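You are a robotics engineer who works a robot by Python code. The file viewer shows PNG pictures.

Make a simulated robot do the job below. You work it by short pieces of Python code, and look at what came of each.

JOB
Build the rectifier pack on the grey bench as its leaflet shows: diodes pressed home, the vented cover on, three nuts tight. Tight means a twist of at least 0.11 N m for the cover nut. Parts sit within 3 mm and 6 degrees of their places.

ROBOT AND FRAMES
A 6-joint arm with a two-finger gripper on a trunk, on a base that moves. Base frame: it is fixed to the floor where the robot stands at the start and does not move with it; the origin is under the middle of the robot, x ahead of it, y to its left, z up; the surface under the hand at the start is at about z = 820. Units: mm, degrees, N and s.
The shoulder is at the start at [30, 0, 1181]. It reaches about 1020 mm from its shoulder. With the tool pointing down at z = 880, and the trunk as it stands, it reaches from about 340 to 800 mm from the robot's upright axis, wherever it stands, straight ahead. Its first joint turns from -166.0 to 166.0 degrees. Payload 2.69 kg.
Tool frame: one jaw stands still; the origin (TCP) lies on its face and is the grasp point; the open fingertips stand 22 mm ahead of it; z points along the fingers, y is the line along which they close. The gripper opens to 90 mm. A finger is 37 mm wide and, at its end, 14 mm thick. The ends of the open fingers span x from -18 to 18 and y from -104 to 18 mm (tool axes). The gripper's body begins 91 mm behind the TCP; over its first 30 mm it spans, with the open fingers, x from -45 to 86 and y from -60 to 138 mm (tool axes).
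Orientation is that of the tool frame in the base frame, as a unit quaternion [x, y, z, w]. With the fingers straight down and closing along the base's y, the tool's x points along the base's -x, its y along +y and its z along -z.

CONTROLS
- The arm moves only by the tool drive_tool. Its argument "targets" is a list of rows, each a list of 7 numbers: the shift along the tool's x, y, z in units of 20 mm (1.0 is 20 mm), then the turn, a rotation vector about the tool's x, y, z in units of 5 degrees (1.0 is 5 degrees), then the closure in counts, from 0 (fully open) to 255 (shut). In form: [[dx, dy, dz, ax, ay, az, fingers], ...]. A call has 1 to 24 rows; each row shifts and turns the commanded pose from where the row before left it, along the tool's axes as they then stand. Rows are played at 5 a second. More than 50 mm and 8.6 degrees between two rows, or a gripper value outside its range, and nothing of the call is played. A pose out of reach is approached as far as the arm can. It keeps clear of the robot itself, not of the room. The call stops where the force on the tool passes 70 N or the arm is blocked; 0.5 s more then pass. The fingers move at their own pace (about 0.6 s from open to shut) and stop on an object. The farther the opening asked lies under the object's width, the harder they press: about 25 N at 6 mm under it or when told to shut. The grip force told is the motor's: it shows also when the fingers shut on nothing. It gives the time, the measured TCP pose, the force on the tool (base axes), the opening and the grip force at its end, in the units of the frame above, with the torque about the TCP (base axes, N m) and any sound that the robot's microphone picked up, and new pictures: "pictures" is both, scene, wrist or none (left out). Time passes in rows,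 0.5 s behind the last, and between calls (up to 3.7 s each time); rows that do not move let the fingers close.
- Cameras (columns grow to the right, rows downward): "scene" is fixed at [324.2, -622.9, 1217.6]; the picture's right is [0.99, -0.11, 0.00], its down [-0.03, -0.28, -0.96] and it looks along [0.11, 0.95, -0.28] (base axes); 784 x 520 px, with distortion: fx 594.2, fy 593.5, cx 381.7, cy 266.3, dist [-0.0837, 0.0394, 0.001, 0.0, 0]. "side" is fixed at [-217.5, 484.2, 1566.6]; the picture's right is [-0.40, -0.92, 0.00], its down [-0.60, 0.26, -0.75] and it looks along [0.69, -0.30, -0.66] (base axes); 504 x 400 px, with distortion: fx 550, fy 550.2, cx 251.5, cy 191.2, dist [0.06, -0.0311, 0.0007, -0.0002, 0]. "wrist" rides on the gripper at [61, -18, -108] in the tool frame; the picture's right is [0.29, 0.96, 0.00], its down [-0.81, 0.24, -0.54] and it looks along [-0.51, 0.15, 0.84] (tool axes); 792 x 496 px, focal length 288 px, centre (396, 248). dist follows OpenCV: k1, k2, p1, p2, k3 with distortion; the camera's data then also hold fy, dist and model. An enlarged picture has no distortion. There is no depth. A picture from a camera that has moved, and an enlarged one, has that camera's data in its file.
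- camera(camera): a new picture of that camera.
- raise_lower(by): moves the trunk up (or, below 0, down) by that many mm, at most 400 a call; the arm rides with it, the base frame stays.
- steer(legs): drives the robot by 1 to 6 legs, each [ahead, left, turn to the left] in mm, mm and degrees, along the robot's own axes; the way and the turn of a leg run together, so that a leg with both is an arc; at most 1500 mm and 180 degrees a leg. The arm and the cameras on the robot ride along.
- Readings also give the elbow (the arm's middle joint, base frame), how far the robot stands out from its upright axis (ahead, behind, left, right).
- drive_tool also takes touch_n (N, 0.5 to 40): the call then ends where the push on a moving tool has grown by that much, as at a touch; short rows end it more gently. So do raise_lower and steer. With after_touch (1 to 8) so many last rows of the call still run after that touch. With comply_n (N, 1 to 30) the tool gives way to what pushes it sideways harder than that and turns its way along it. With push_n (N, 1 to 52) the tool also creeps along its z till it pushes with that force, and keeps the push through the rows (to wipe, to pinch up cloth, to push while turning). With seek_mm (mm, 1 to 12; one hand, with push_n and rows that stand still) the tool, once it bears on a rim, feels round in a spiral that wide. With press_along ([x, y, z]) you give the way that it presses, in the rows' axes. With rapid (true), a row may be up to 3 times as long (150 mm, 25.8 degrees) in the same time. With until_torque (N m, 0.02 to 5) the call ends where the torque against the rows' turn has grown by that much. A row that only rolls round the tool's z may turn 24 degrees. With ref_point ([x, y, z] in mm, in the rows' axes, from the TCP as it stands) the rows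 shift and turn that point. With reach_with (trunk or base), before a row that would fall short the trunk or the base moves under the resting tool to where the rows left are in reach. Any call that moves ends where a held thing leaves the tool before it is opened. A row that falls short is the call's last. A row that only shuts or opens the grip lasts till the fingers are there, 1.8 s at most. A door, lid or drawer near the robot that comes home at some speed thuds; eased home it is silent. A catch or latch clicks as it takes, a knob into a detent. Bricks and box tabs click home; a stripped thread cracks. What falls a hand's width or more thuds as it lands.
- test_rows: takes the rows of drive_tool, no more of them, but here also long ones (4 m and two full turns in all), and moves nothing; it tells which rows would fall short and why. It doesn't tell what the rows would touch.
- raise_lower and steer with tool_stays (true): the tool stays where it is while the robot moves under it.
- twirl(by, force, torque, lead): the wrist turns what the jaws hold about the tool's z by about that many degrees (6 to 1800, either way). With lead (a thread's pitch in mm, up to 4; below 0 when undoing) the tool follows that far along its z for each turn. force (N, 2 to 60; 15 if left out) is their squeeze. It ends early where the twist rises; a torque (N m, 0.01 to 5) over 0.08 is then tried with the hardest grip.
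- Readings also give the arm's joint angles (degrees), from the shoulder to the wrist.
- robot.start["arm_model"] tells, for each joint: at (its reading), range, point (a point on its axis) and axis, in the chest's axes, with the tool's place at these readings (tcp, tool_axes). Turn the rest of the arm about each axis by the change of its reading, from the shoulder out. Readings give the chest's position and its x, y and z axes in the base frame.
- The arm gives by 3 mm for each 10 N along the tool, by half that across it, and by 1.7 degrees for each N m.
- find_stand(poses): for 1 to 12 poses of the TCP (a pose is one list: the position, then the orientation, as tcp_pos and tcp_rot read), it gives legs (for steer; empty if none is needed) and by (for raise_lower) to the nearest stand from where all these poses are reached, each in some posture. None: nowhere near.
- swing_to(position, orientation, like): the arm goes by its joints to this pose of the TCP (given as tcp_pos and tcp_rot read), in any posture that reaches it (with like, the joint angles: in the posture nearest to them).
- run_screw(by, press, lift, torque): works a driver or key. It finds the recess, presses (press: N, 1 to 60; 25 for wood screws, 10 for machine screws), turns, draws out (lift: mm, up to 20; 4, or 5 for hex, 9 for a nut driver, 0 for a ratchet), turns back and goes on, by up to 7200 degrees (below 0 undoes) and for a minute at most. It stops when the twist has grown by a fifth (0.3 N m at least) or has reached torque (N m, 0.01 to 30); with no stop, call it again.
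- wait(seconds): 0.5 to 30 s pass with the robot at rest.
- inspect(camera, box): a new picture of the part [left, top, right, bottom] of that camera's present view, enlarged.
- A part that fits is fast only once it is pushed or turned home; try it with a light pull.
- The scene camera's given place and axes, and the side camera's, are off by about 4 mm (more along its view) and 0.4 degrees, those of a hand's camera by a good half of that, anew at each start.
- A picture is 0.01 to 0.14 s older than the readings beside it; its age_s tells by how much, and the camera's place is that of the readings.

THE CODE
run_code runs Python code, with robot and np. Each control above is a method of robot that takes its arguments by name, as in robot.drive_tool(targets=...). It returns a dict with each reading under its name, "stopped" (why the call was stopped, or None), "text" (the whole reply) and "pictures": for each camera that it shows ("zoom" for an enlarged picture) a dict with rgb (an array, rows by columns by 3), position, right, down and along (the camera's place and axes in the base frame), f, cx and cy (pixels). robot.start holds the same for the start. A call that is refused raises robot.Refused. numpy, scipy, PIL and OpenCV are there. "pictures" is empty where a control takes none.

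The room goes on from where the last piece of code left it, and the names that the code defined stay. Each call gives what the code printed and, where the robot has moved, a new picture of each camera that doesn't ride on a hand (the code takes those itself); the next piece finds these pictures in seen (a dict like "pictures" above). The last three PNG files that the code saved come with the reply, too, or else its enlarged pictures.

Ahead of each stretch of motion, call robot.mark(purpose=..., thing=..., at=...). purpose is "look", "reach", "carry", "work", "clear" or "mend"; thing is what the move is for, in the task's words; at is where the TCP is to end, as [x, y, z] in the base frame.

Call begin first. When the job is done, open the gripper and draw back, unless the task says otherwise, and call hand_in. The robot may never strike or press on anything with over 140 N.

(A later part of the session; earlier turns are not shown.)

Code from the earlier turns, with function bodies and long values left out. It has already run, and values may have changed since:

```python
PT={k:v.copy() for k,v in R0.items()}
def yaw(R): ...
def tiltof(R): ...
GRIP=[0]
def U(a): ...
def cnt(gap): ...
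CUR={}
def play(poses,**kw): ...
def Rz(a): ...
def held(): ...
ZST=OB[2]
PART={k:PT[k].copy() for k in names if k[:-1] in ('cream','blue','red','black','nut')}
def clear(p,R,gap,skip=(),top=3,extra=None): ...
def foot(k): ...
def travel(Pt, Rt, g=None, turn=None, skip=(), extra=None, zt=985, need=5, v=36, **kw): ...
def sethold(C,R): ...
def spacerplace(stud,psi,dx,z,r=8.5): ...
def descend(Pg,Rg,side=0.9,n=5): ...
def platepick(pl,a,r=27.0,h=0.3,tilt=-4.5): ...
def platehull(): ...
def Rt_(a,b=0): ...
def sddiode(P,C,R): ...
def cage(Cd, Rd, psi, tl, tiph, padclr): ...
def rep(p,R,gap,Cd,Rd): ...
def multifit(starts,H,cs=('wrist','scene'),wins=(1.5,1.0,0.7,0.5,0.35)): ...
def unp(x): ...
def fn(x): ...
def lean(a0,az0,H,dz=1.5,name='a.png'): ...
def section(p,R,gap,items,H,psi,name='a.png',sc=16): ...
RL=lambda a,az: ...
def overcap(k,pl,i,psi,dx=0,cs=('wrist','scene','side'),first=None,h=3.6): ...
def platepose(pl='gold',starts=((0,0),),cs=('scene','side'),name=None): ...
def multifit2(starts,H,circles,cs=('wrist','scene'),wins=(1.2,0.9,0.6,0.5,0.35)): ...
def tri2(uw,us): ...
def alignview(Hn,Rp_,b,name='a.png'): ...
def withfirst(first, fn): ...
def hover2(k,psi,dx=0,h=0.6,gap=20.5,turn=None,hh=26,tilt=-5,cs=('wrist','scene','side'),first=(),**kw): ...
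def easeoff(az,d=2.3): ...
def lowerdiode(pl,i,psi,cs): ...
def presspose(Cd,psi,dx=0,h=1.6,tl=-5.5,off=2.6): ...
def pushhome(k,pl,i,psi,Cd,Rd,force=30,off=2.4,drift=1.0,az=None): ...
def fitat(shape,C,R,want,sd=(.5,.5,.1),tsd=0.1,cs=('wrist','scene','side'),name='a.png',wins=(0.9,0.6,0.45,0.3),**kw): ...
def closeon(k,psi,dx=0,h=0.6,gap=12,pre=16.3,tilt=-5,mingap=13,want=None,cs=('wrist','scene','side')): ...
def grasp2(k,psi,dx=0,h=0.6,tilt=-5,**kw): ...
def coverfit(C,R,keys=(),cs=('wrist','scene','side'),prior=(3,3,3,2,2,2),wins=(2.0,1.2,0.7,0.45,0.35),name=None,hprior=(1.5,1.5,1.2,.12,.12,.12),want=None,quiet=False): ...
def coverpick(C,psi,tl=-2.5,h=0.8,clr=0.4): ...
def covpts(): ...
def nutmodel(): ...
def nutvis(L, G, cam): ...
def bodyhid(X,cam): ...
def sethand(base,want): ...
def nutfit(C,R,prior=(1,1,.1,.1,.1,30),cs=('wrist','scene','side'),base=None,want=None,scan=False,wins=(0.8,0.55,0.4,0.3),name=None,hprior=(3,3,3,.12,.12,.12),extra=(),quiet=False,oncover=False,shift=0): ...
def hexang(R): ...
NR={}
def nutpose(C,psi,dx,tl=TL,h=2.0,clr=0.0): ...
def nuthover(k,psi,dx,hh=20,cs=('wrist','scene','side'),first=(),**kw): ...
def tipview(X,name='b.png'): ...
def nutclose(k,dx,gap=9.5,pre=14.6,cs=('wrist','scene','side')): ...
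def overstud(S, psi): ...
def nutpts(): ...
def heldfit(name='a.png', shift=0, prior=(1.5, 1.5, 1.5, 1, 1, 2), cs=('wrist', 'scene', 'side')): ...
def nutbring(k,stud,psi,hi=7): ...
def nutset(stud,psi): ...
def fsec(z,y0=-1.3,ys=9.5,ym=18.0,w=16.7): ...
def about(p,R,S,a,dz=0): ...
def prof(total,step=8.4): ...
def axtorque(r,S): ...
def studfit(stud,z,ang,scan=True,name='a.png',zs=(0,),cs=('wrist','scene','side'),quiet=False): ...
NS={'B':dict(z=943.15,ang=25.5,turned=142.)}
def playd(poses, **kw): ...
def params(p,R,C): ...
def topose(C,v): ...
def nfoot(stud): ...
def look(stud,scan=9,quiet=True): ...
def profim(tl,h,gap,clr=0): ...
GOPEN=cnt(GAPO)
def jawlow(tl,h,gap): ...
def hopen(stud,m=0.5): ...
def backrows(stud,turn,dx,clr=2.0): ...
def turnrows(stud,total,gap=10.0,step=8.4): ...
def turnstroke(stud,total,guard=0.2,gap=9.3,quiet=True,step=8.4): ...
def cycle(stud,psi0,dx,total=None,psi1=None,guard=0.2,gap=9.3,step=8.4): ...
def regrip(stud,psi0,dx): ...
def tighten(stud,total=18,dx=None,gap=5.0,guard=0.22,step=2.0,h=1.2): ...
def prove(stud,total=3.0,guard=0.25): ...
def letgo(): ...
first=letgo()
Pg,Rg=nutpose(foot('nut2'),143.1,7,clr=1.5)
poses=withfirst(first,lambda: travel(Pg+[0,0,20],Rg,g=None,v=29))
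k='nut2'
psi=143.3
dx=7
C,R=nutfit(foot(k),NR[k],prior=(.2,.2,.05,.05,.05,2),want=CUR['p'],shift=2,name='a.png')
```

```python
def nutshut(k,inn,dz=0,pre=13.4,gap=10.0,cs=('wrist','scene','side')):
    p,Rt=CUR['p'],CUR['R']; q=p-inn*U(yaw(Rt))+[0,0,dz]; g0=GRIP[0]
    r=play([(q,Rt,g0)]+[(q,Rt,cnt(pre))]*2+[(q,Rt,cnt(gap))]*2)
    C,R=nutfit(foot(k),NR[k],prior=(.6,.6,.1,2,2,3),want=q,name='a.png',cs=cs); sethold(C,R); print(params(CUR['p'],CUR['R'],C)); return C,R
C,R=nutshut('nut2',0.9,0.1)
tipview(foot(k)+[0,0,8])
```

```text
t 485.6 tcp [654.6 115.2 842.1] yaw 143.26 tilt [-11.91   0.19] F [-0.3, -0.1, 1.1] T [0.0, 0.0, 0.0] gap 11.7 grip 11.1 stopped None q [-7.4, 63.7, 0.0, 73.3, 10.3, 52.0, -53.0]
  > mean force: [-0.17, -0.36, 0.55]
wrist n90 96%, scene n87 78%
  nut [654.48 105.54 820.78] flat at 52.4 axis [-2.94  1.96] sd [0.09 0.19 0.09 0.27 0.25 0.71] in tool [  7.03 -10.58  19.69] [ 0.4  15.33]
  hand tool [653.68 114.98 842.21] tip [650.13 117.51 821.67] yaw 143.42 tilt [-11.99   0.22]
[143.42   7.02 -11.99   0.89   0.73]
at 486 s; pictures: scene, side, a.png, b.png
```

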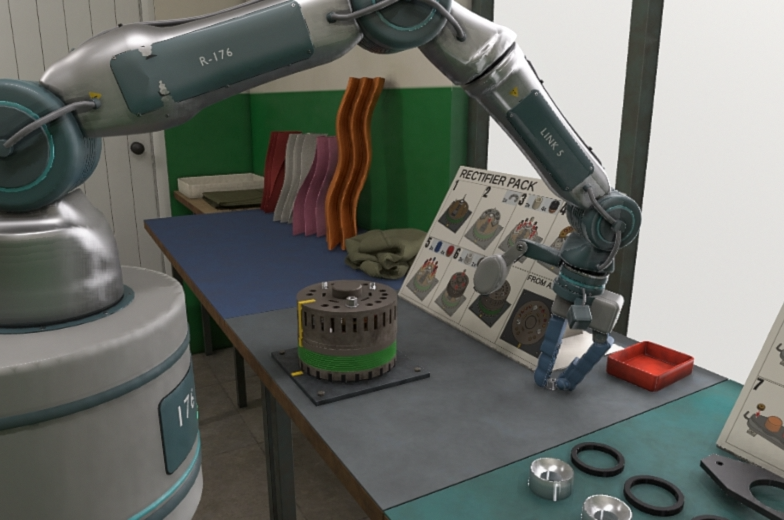

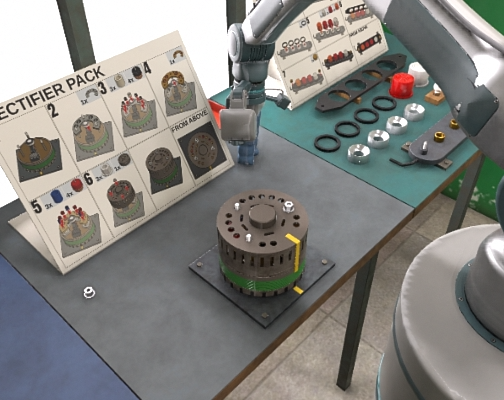

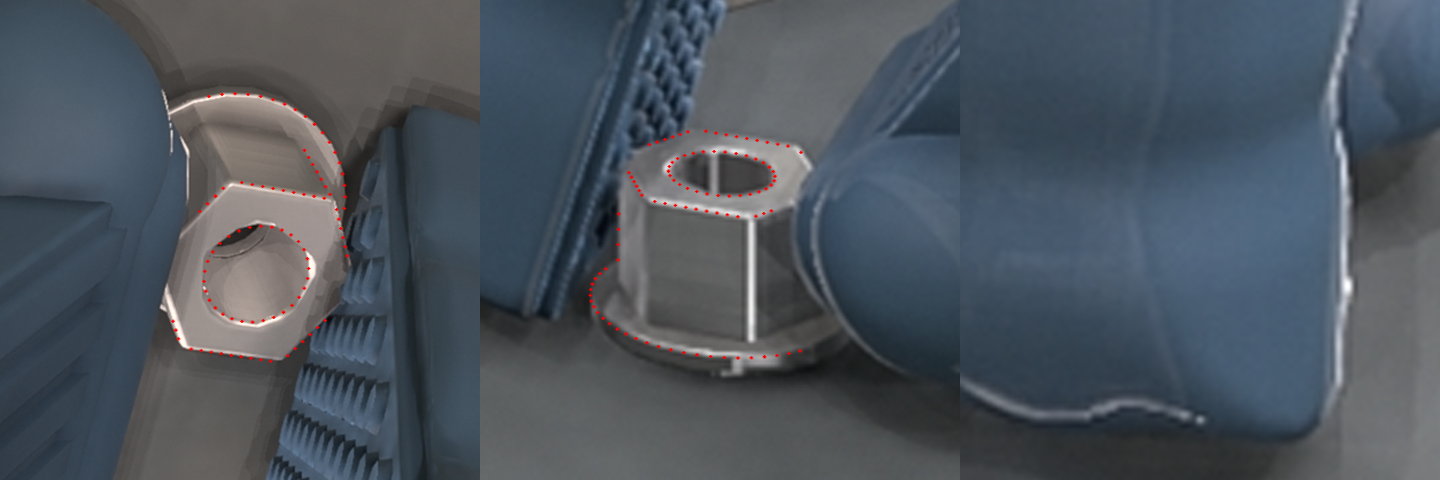

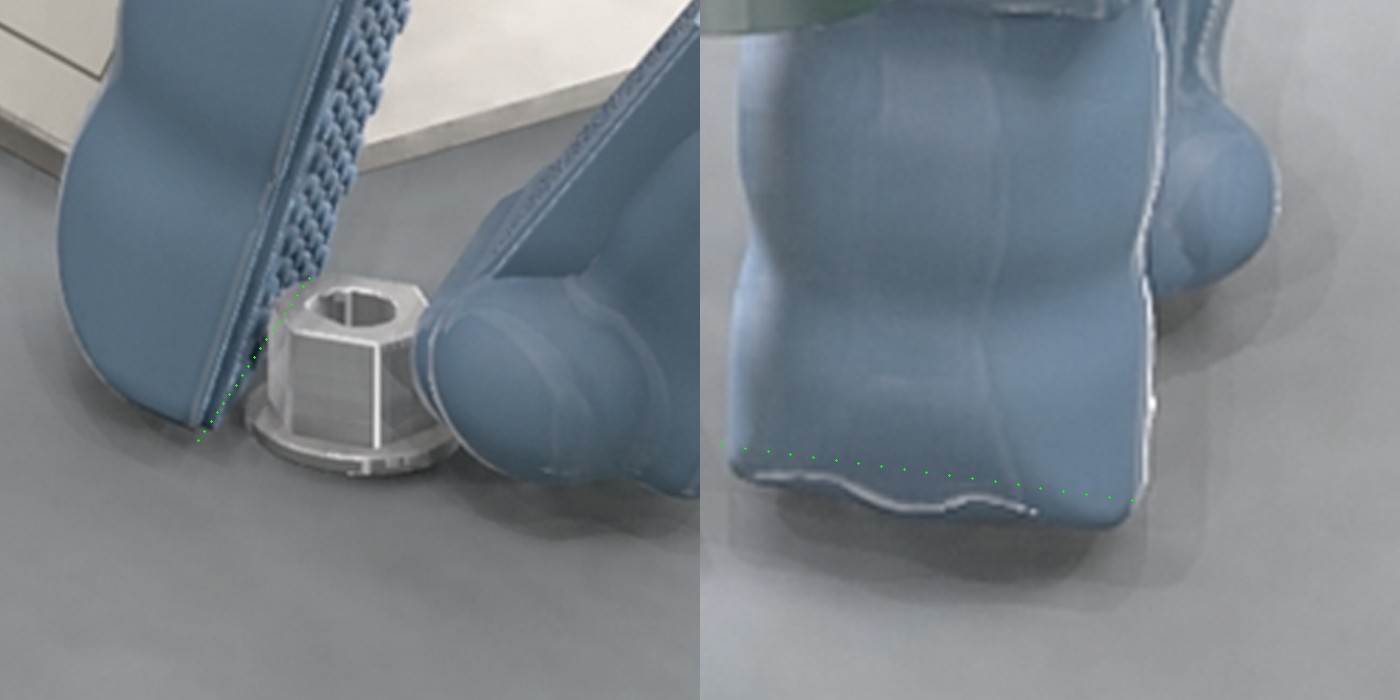

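```python
Cs=np.r_[PT['studA'][:2],943.5]
for psi in (200,195,190,185,90,85,80,76):
    print(psi,[ (clear(*topose(Cs,[psi,dx,-15.3,1,0.5]),11.7,('studA','bearing','cover'),top=1)[0][:2],clear(*topose(Cs,[psi,dx,-15,2,2]),16.5,('studA','bearing','cover'),top=1)[0][0]) for dx in (7,9)])
S=np.r_[PT['studA'][:2],ZST]; Pl,Rt=overstud(S,192)
poses=travel(Pl+[0,0,7],Rt,skip=('nut2',),extra=nutpts(),v=27,zt=990)
for q,Q,g in poses: print(q.round(1),round(yaw(Q)),tiltof(Q).round(1),round(g),clear(q,Q,12,('nut2',),top=2,extra=nutpts()))
```

```text
200 [((2.9, 'fix'), 2.5), ((3.6, 'fix'), 3.1)]
195 [((3.4, 'fix'), 2.9), ((4.2, 'fix'), 3.6)]
190 [((3.9, 'fix'), 3.2), ((4.8, 'fix'), 4.1)]
185 [((4.3, 'fix'), 3.5), ((5.4, 'fix'), 4.5)]
90 [((4.9, 'jaw'), 3.8), ((6.7, 'jaw'), 5.8)]
85 [((4.0, 'jaw'), 2.4), ((5.7, 'jaw'), 4.3)]
80 [((3.1, 'jaw'), 1.4), ((4.8, 'jaw'), 3.1)]
76 [((2.4, 'jaw'), 0.6), ((4.0, 'jaw'), 2.3)]
15 rows (0.5, 0) [(4.5, 0, 'fix', 'leaflet'), (7.0, 14, 'held', 'studA'), (8.8, 14, 'fix', 'knob'), (9.9, 14, 'fix', 'studA')]
[653.6 115.  852.3] 143 [-12.    0.2  -0. ] 229 [(4.8, 'fix', 'leaflet'), (26.2, 'held', 'leaflet')]
[652.9 115.4 864.8] 146 [-12.1   0.2  -0. ] 229 [(7.9, 'fix', 'leaflet'), (25.7, 'jaw', 'leaflet')]
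[650.4 116.6 881.6] 149 [-12.4   0.2  -0. ] 229 [(15.0, 'fix', 'leaflet'), (23.0, 'jaw', 'leaflet')]
[642.3 120.7 902.2] 152 [-12.6   0.2  -0. ] 229 [(22.6, 'jaw', 'leaflet'), (27.6, 'fix', 'leaflet')]
[625.3 129.2 923.6] 156 [-12.9   0.2  -0. ] 229 [(33.0, 'jaw', 'leaflet'), (49.8, 'fix', 'leaflet')]
[601.3 141.2 944.2] 160 [-13.2   0.1  -0. ] 229 [(53.9, 'jaw', 'leaflet'), (61.4, 'body', 'leaflet')]
[572.4 155.6 963. ] 165 [-13.6   0.1  -0. ] 229 [(80.0, 'jaw', 'leaflet'), (85.1, 'body', 'leaflet')]
[540.7 171.4 978.1] 170 [-13.9   0.1  -0. ] 229 [(86.4, 'fix', 'cover'), (101.4, 'held', 'cover')]
[508.3 187.6 987.4] 175 [-14.3   0.1  -0. ] 229 [(59.5, 'fix', 'cover'), (70.5, 'held', 'cover')]
[478.2 202.6 990.8] 180 [-14.6   0.1  -0. ] 229 [(39.9, 'fix', 'cover'), (45.3, 'held', 'cover')]
[452.6 215.4 990.7] 183 [-14.9   0.   -0. ] 229 [(31.3, 'held', 'cover'), (32.3, 'fix', 'cover')]
[432.4 225.5 988.9] 187 [-15.1   0.   -0. ] 229 [(24.5, 'fix', 'studA'), (28.5, 'held', 'cover')]
[417.3 233.  986.5] 190 [-15.4   0.   -0. ] 229 [(18.3, 'held', 'studA'), (18.8, 'fix', 'studA')]
[406.5 238.4 983.4] 192 [-15.5  -0.    0. ] 229 [(14.4, 'held', 'studA'), (15.7, 'fix', 'studA')]
[401.3 241.  976. ] 192 [-15.5  -0.    0. ] 229 [(7.0, 'held', 'studA'), (8.8, 'fix', 'knob')]
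at 486 s; pictures: scene, side
```

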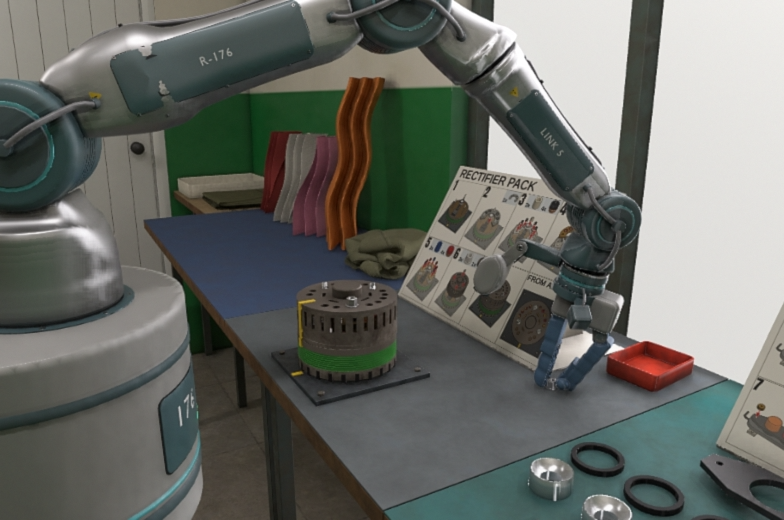

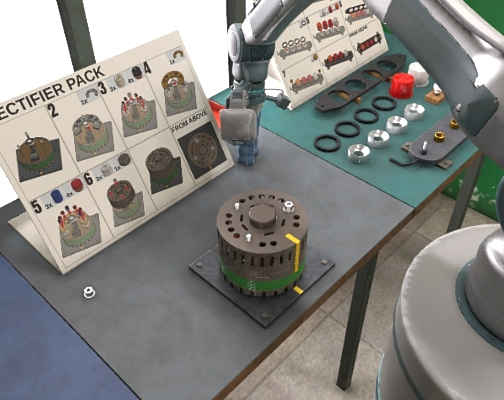

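```python
robot.mark(purpose='carry',thing='cover nut',at=Pl.tolist())
p,Rt0=CUR['p'],CUR['R']
r=play([(p+[-0.3,-0.3,2],Rt0,GRIP[0]),(p+[-0.6,-0.6,6],Rt0,GRIP[0])])
C,R=nutfit(*held(),prior=(.8,.8,.8,2,2,3),want=CUR['p'],hprior=(.3,.3,.3,.12,.12,.12),name='a.png'); sethold(C,R); print(params(CUR['p'],CUR['R'],C))
```

```text
t 486.4 tcp [652.5 114.2 848.6] yaw 143.39 tilt [-11.7    0.03] F [-0.3, 0.5, -0.4] T [0.01, 0.0, 0.01] gap 11.7 grip 11.1 stopped None q [-7.3, 62.9, 0.0, 74.0, 10.3, 52.0, -53.1]
wrist n93 95%, scene n90 77%
  nut [653.79 105.2  826.82] flat at 52.5 axis [-3.24  1.81] sd [0.15 0.33 0.17 0.26 0.24 0.71] in tool [  6.97 -10.56  19.77] [ 0.5  15.34]
  hand tool [652.91 114.55 848.33] tip [649.44 117.11 827.78] yaw 143.42 tilt [-11.85   0.02]
[143.42   6.97 -11.85   0.96   0.73]
at 486 s; pictures: scene, side, a.png
```

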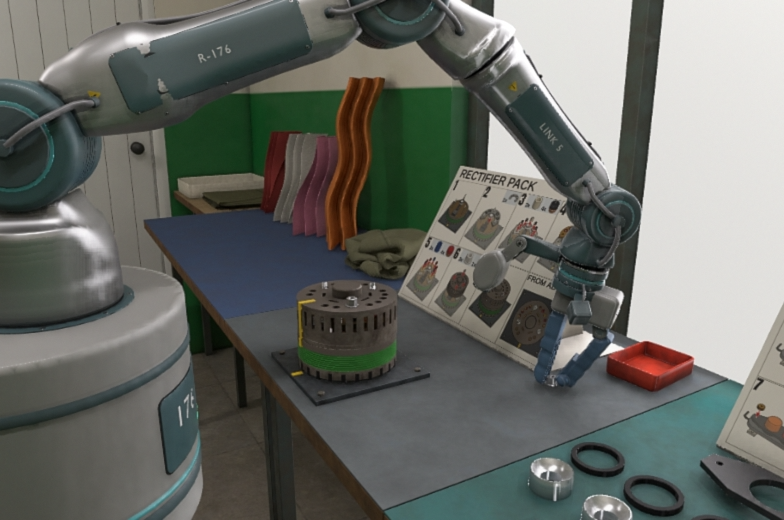

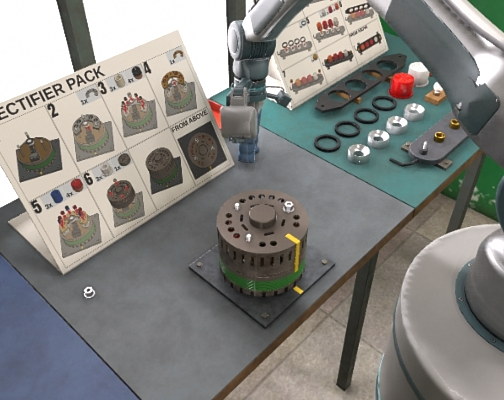

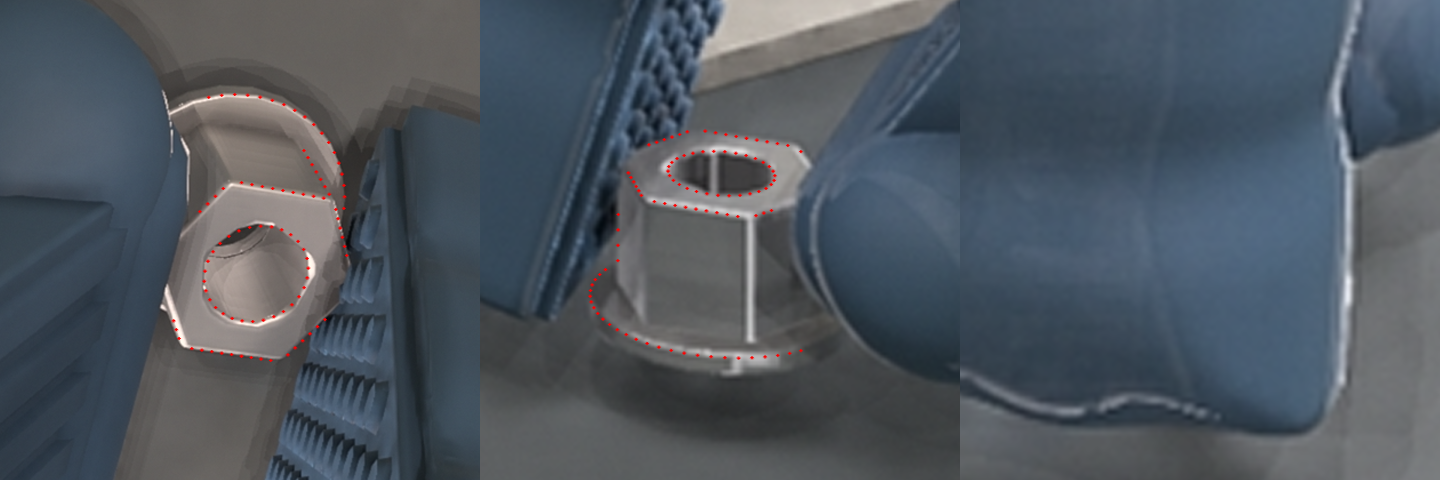

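```python
def nutbring(k,stud,psi,hi=7):
    S=np.r_[PT['stud'+stud][:2],ZST]; Pl,Rt=overstud(S,psi)
    poses=travel(Pl+[0,0,hi],Rt,skip=(k,),extra=nutpts(),v=27,zt=990)
    robot.mark(purpose='carry',thing='cover nut',at=Pl.tolist()); r=play(poses); assert not r['stopped'] and r['finger_gap']>10.8
    PART.pop(k); C,R=heldfit(); sethold(C,R); print('  error',C-S); return C,R
C,R=nutbring('nut2','A',197,hi=8)
```

```text
14 rows (0.5, 0) [(5.6, 0, 'fix', 'leaflet'), (8.0, 13, 'held', 'studA'), (9.6, 13, 'fix', 'knob'), (10.8, 13, 'fix', 'studA')]
t 489.5 tcp [399.8 241.  976.3] yaw 197.33 tilt [-15.7   -0.01] F [0.4, 0.7, -1.0] T [-0.02, 0.01, 0.0] gap 11.7 grip 10.8 stopped None q [-31.1, 33.8, 0.0, 112.1, 4.9, 49.2, -79.8]
wrist n88 75%, scene n48 67%, holes n343 99%
  nut [406.26 235.66 955.72] flat at 44.8 axis [-0.44  0.56] sd [0.07 0.06 0.04 0.28 0.37 0.83] in tool [  7.16 -10.67  19.61] [-0.63 15.67]
  hand tool [399.38 241.05 977.47] tip [393.98 239.38 957.25] yaw 197.06 tilt [-15.62   0.03]
  error [-1.34  0.52  8.56]
at 489 s; pictures: scene, side, a.png
```

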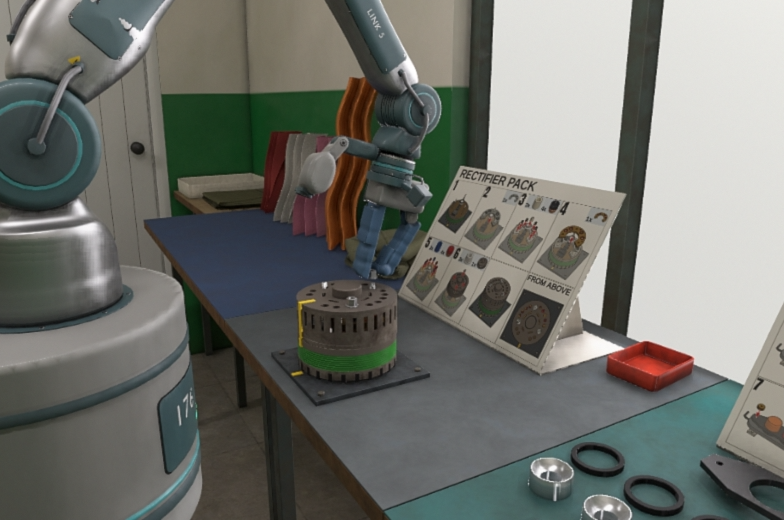

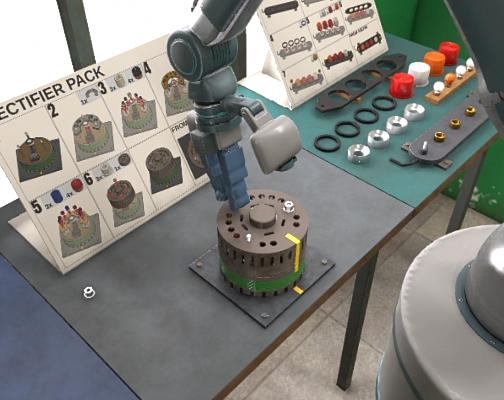

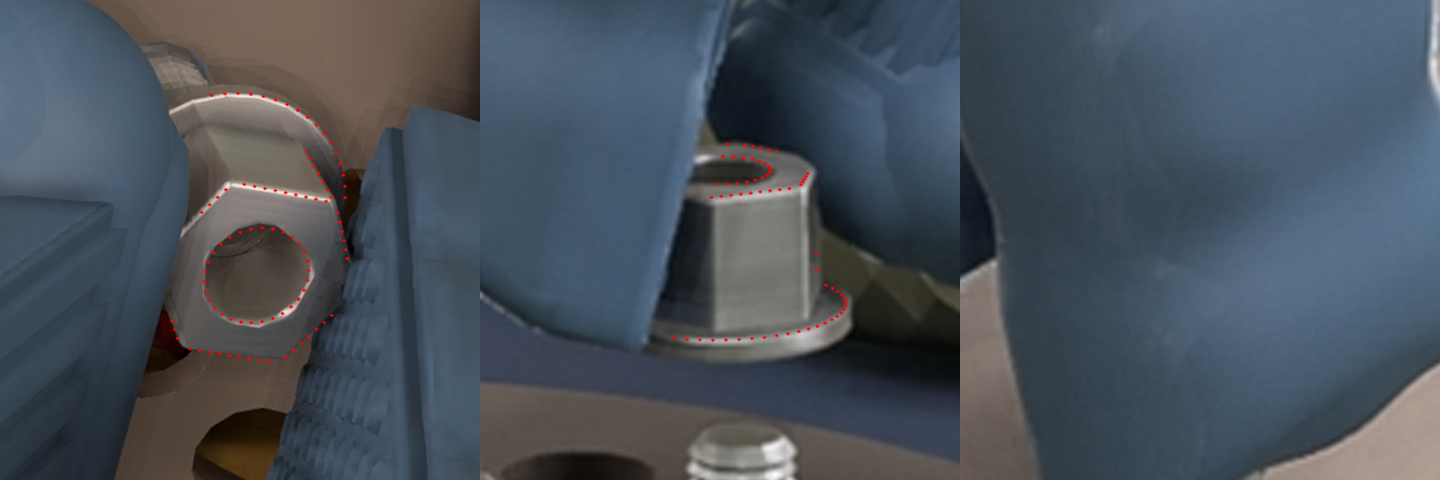

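```python
C,R=nutset('A',197); print(params(CUR['p'],CUR['R'],C))
```

```text
t 490.3 tcp [402.1 242.1 971.8] yaw 197.06 tilt [-15.54   0.05] F [0.2, -0.3, 0.5] T [-0.04, 0.04, 0.0] gap 11.7 grip 11.5 stopped None q [-31.0, 34.5, 0.0, 112.0, 4.9, 48.5, -79.9]
wrist n83 75%, scene n54 65%, holes n327 98%
  nut [407.59 235.26 950.03] flat at 44.8 axis [-0.96  0.55] sd [0.08 0.06 0.04 0.28 0.41 0.81] in tool [  7.2  -10.78  19.65] [-0.82 16.14]
  hand tool [400.62 240.66 971.86] tip [395.21 239.01 951.63] yaw 196.97 tilt [-15.61  -0.01]
  error [-0.    0.12  2.87]
t 492.6 tcp [401.7 240.3 965.6] yaw 197.06 tilt [-15.54   0.05] F [0.3, 0.3, 1.5] T [-0.01, 0.03, 0.02] gap 11.7 grip 10.8 stopped stopped in row 9: the force on the tool changed by as much as was asked; the commanded pose now lies on the row's line, as far along as the tool got q [-30.9, 35.2, 0.0, 112.0, 5.0, 48.0, -80.0]
  > stopped in row 9: the force on the tool changed by as much as was asked; the commanded pose now lies on the row's line, as far along as the tool got
wrist n84 81%, scene n52 67%, holes n341 99%
  nut [407.48 235.91 943.39] flat at 45.8 axis [-0.32  1.2 ] sd [0.06 0.06 0.04 0.28 0.37 0.82] in tool [  6.39 -10.66  20.45] [-1.27 15.43]
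  hand tool [401.07 240.63 965.96] tip [395.65 238.98 945.74] yaw 197.00 tilt [-15.67  -0.03]
  error [-0.12  0.78 -3.77]
[197.     6.4  -15.67   2.36   0.24]
at 493 s; pictures: scene, side, a.png, b.png
```

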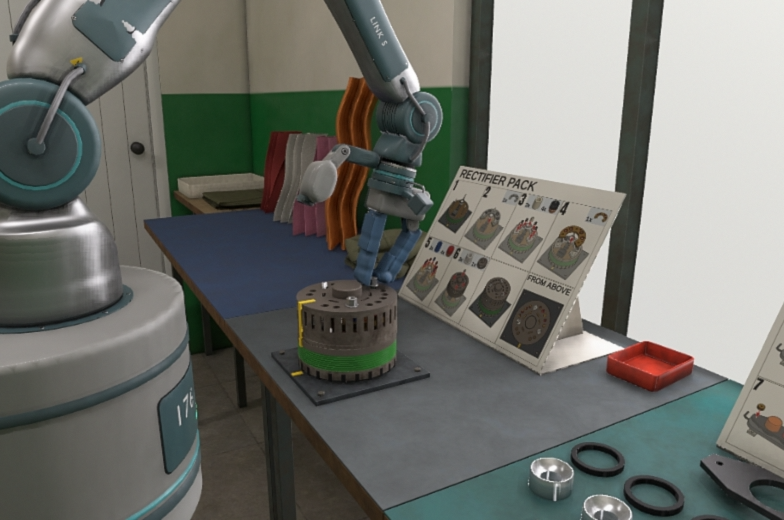

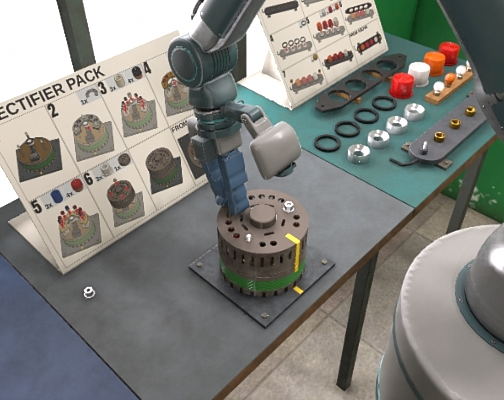

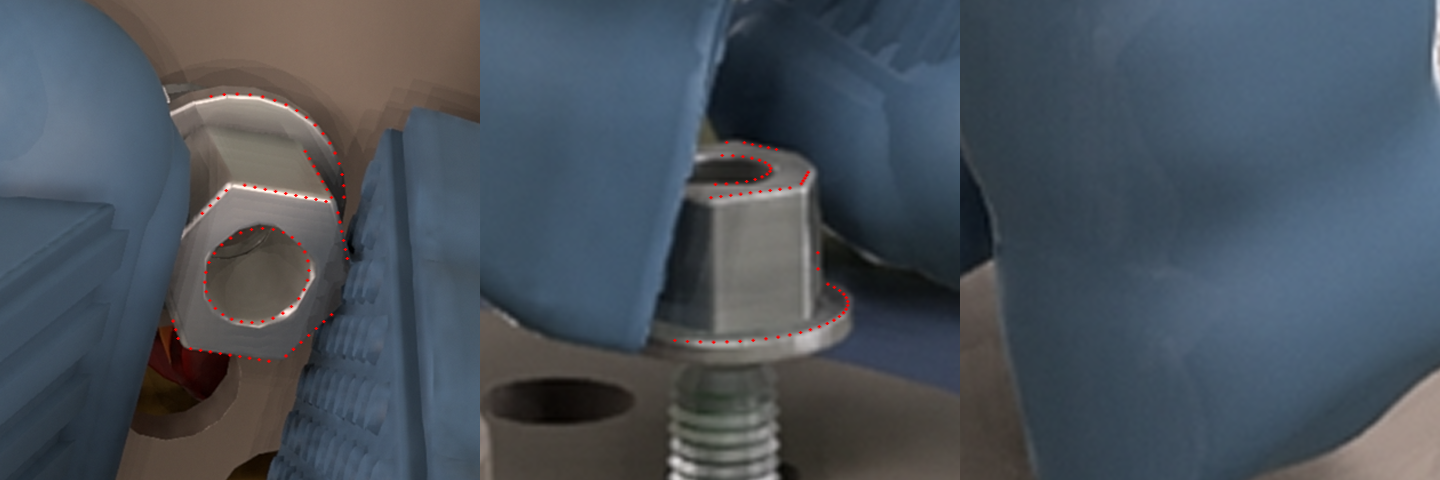

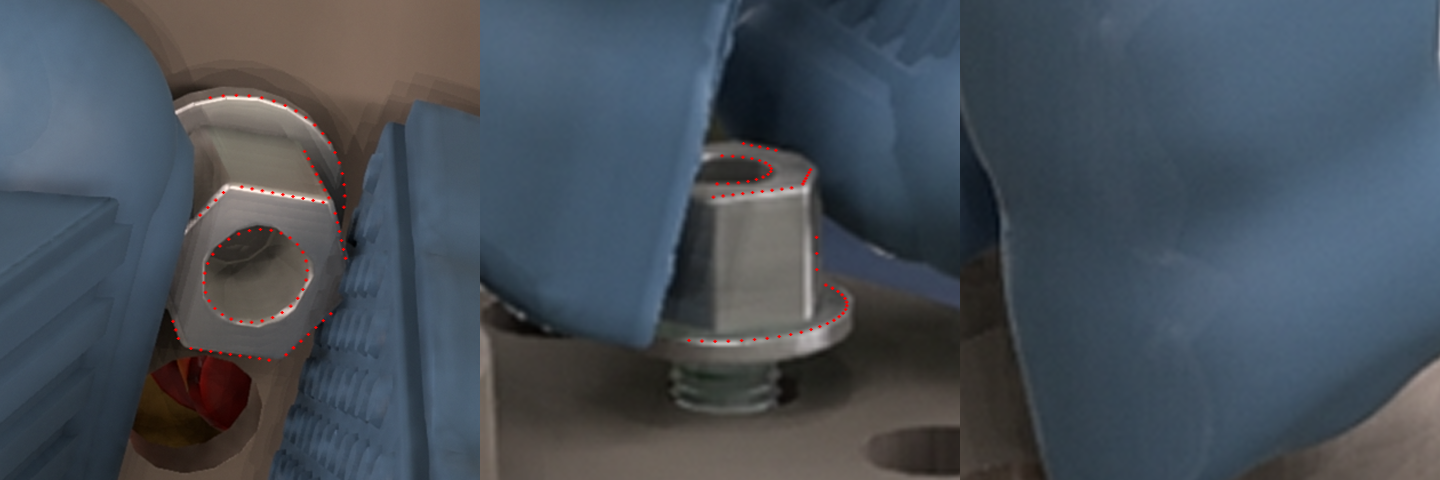

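```python
NS['A']={'z':943.6,'ang':46.5,'turned':0.0,'dx':8.8}
print(params(CUR['p'],CUR['R'],nfoot('A')))
r,C_,a,da,e,T=turnstroke('A',113,guard=0.2,gap=10.0,quiet=False,step=7)
print(NS['A'])
```

```text
[197.     7.17 -15.67   2.14   0.07]
t 496.6 tcp [412.7 238.7 965.6] yaw 83.81 tilt [-15.53   0.38] F [-6.1, 2.2, 1.1] T [0.02, 0.06, 0.01] gap 10.9 grip 9.7 stopped None q [-24.8, 27.9, 0.0, 127.8, 40.3, 21.1, -6.3]
wrist n82 79%, side n44 73%, holes n184 99%
  nut [407.37 235.54 943.61] flat at 52.9 axis [-0.3   0.39] sd [0.06 0.05 0.08 0.24 0.23 0.89] in tool [  6.48 -10.83  20.  ] [ 0.85 15.66]
  hand tool [414.56 239.86 965.72] tip [415.   245.46 945.49] yaw 83.58 tilt [-15.51   0.52]
  nut z 943.61 (thought 943.21) ang 52.9 (-0.9) {'wrist': (82, np.float64(0.79)), 'side': (44, np.float64(0.73))} hand off aim [-0.68  0.63  0.9 ]
  turned 113, axis torque 0.052 [ 83.58   6.2  -15.51   2.28   0.92]
{'z': np.float64(943.2087258879101), 'ang': np.float64(-66.18694428191944), 'turned': np.float64(112.68694428191944), 'dx': 8.8}
at 497 s; pictures: scene, side, c0.png, a.png
```

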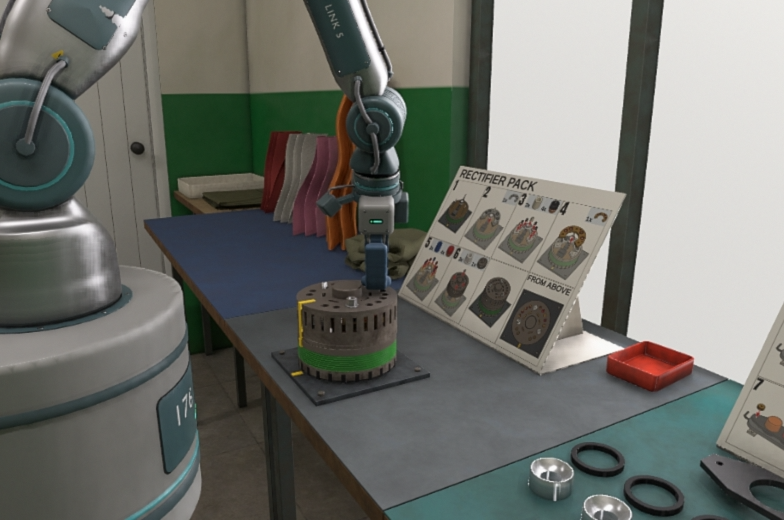

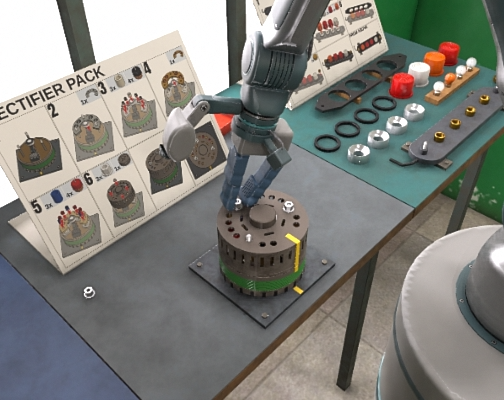

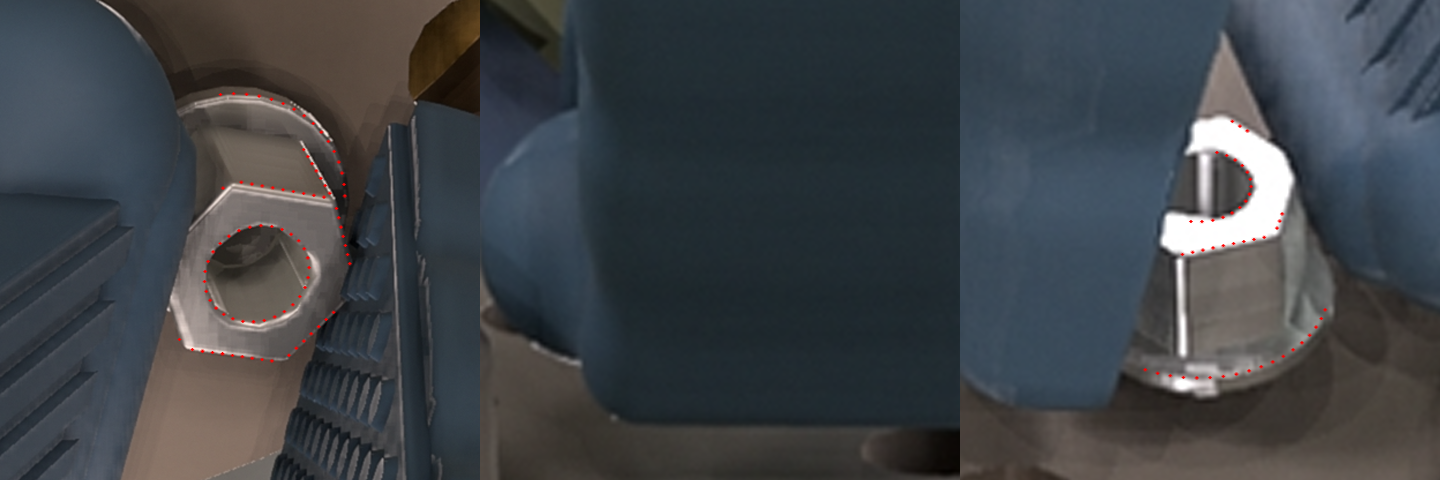

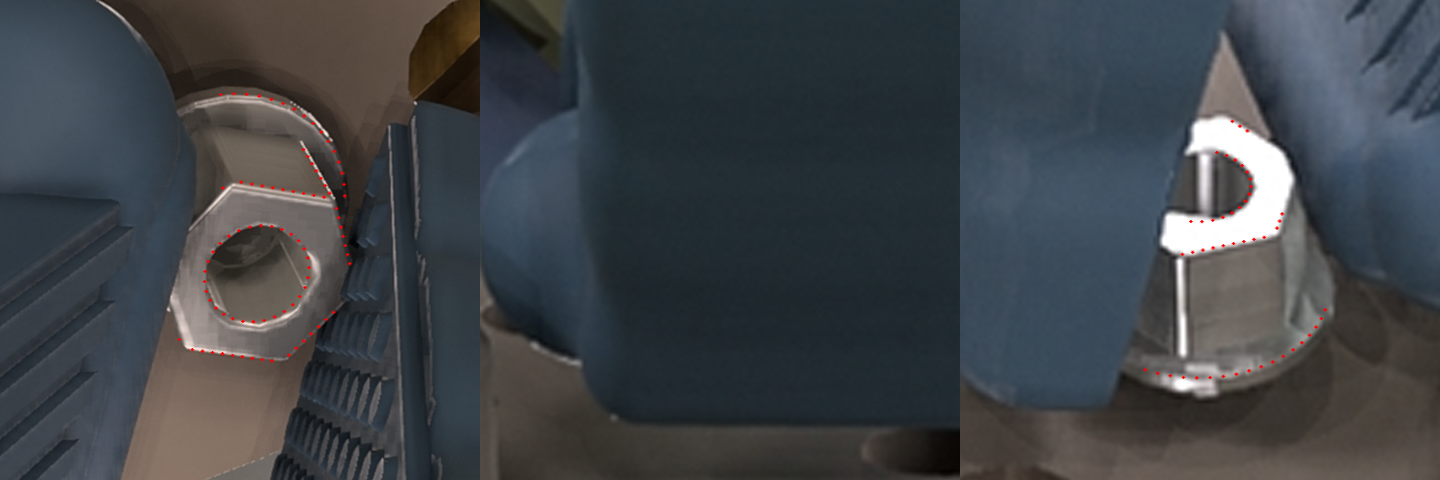

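```python
PT['studA']=np.array(PT['studA'],float); PT['studA'][:2]=[407.35,235.6]; NS['A']['z']=943.55
CUR['p']=CUR['p']+np.array([0.8,-0.3,-0.2])   # the side load springs back as the pads open
def okay(r,da,e,T): return not (r['stopped'] or abs(da)>6 or e[2]>1.1 or r['finger_gap']<10.5 or abs(T)>0.08)
for i in range(2):
    r,C_,a,da,e,T=cycle('A',202,8.8,psi1=82,gap=10.0); print(C_)
    if not okay(r,da,e,T): break
print(NS['A'])
```

```text
t 501.8 tcp [398.8 240.9 964.3] yaw 204.02 tilt [-14.88   0.07] F [-0.6, -0.9, 0.8] T [0.04, -0.01, 0.0] gap 16.4 grip 0.0 stopped None q [-32.0, 34.9, 0.0, 112.6, 2.6, 47.3, -84.0]
  nut z 943.16 (thought 943.55) ang 54.1 (+0.3) {'wrist': (114, np.float64(0.97)), 'scene': (70, np.float64(0.53))} hand off aim [ 1.01 -0.95 -0.31]
t 506.2 tcp [415.3 238.6 964.6] yaw 82.13 tilt [-14.98  -0.01] F [-1.8, -2.4, 0.2] T [-0.01, -0.02, 0.01] gap 12.0 grip 10.1 stopped None q [-25.4, 27.9, 0.0, 128.0, 39.1, 19.8, -3.3]
  nut z 943.39 (thought 942.97) ang 52.0 (-0.1) {'wrist': (95, np.float64(0.84)), 'side': (58, np.float64(0.66))} hand off aim [-0.31  0.62  0.06]
  turned 234, axis torque -0.004 [ 82.12   8.45 -14.94   1.45   0.66]
[407.22 235.68 943.39]
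t 510.4 tcp [399.6 240.6 966.2] yaw 202.35 tilt [-15.01   0.1 ] F [0.4, 0.3, -0.1] T [0.0, -0.03, 0.0] gap 16.9 grip 0.0 stopped None q [-31.8, 34.9, 0.0, 112.5, 3.1, 47.3, -83.0]
  nut z 942.77 (thought 942.97) ang 57.2 (+5.1) {'wrist': (118, np.float64(0.89)), 'scene': (70, np.float64(0.44))} hand off aim [ 1.5  -1.09  0.82]
t 514.9 tcp [416.1 239.4 964.5] yaw 82.20 tilt [-15.01  -0.47] F [0.7, -4.3, -0.4] T [-0.03, -0.05, 0.08] gap 11.5 grip 11.6 stopped None q [-25.5, 27.8, 0.0, 128.3, 40.0, 19.3, -4.1]
  nut z 943.05 (thought 942.45) ang 52.5 (+0.3) {'wrist': (88, np.float64(0.9)), 'side': (54, np.float64(0.81))} hand off aim [0.04 0.57 0.14]
  turned 354, axis torque 0.036 [ 82.15   8.96 -15.05   1.56   0.7 ]
[407.2  235.7  943.05]
{'z': np.float64(942.4546187237619), 'ang': np.float64(-307.8037244241933), 'turned': np.float64(354.3037244241933), 'dx': 8.8}
at 515 s; pictures: scene, side, c0.png, a.png
```

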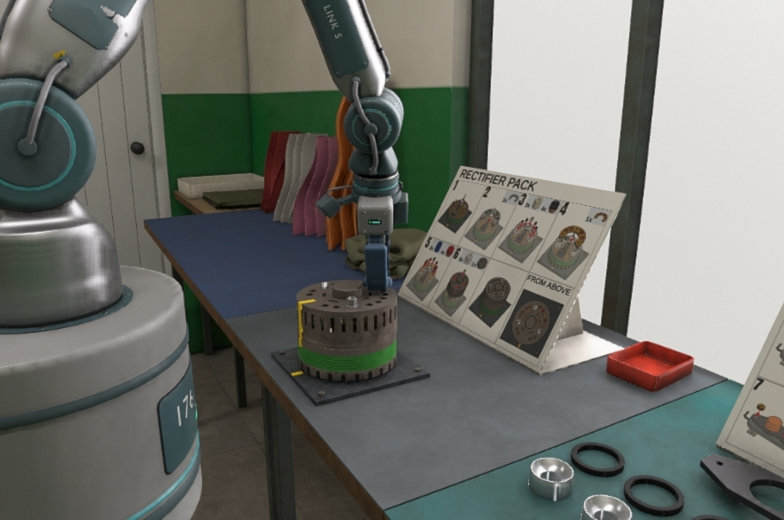

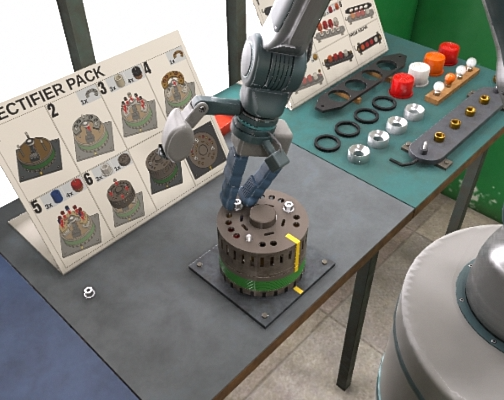

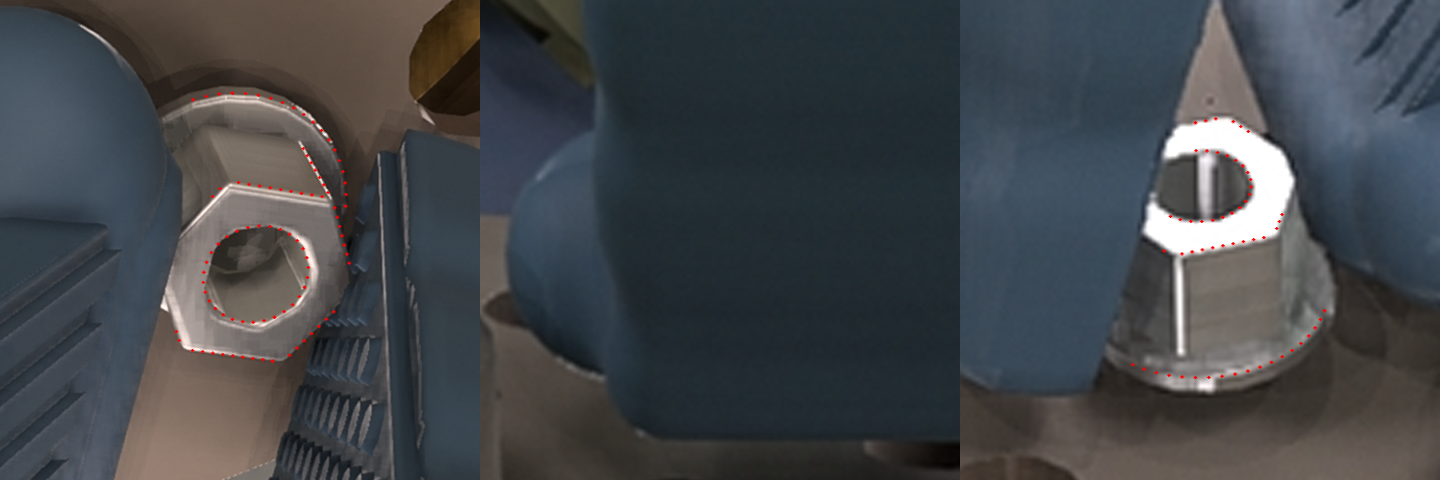

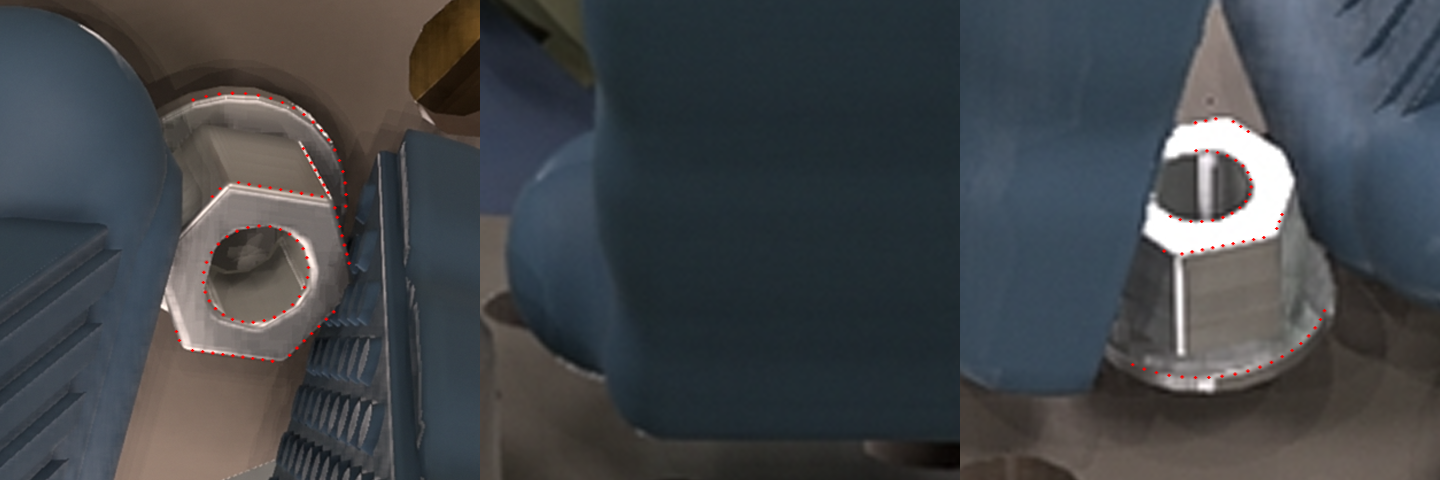

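```python
NS['A']['z']=942.6; PT['studA'][:2]=[407.25,235.65]
for i in range(5):
    r,C_,a,da,e,T=cycle('A',202,9.2,psi1=82,gap=10.0)
    if not okay(r,da,e,T): break
print(NS['A'])
```

```text
t 519.4 tcp [399.4 243.2 964.5] yaw 202.52 tilt [-15.24  -0.47] F [-0.6, -1.3, -0.8] T [0.03, -0.03, 0.0] gap 16.8 grip 0.0 stopped None q [-31.8, 35.0, 0.0, 112.5, 3.9, 47.4, -83.7]
  nut z 942.34 (thought 942.60) ang 53.6 (+1.4) {'wrist': (109, np.float64(0.92)), 'scene': (77, np.float64(0.56))} hand off aim [0.34 0.67 0.23]
t 524.2 tcp [415.5 238.2 964.5] yaw 82.03 tilt [-14.87  -0.12] F [0.6, -6.6, -0.4] T [-0.06, 0.01, 0.07] gap 11.4 grip 8.3 stopped None q [-25.4, 27.8, 0.0, 128.1, 39.0, 19.8, -3.0]
  nut z 942.67 (thought 942.08) ang 52.1 (+0.1) {'wrist': (91, np.float64(0.86)), 'side': (58, np.float64(0.69))} hand off aim [-0.33  0.28  1.44]
  turned 474, axis torque 0.007 [ 81.92   8.46 -14.9    2.84   0.71]
{'z': np.float64(942.0755920447746), 'ang': np.float64(-427.9665176276884), 'turned': np.float64(474.4665176276884), 'dx': 8.8}
at 524 s; pictures: scene, side, c0.png, a.png
```

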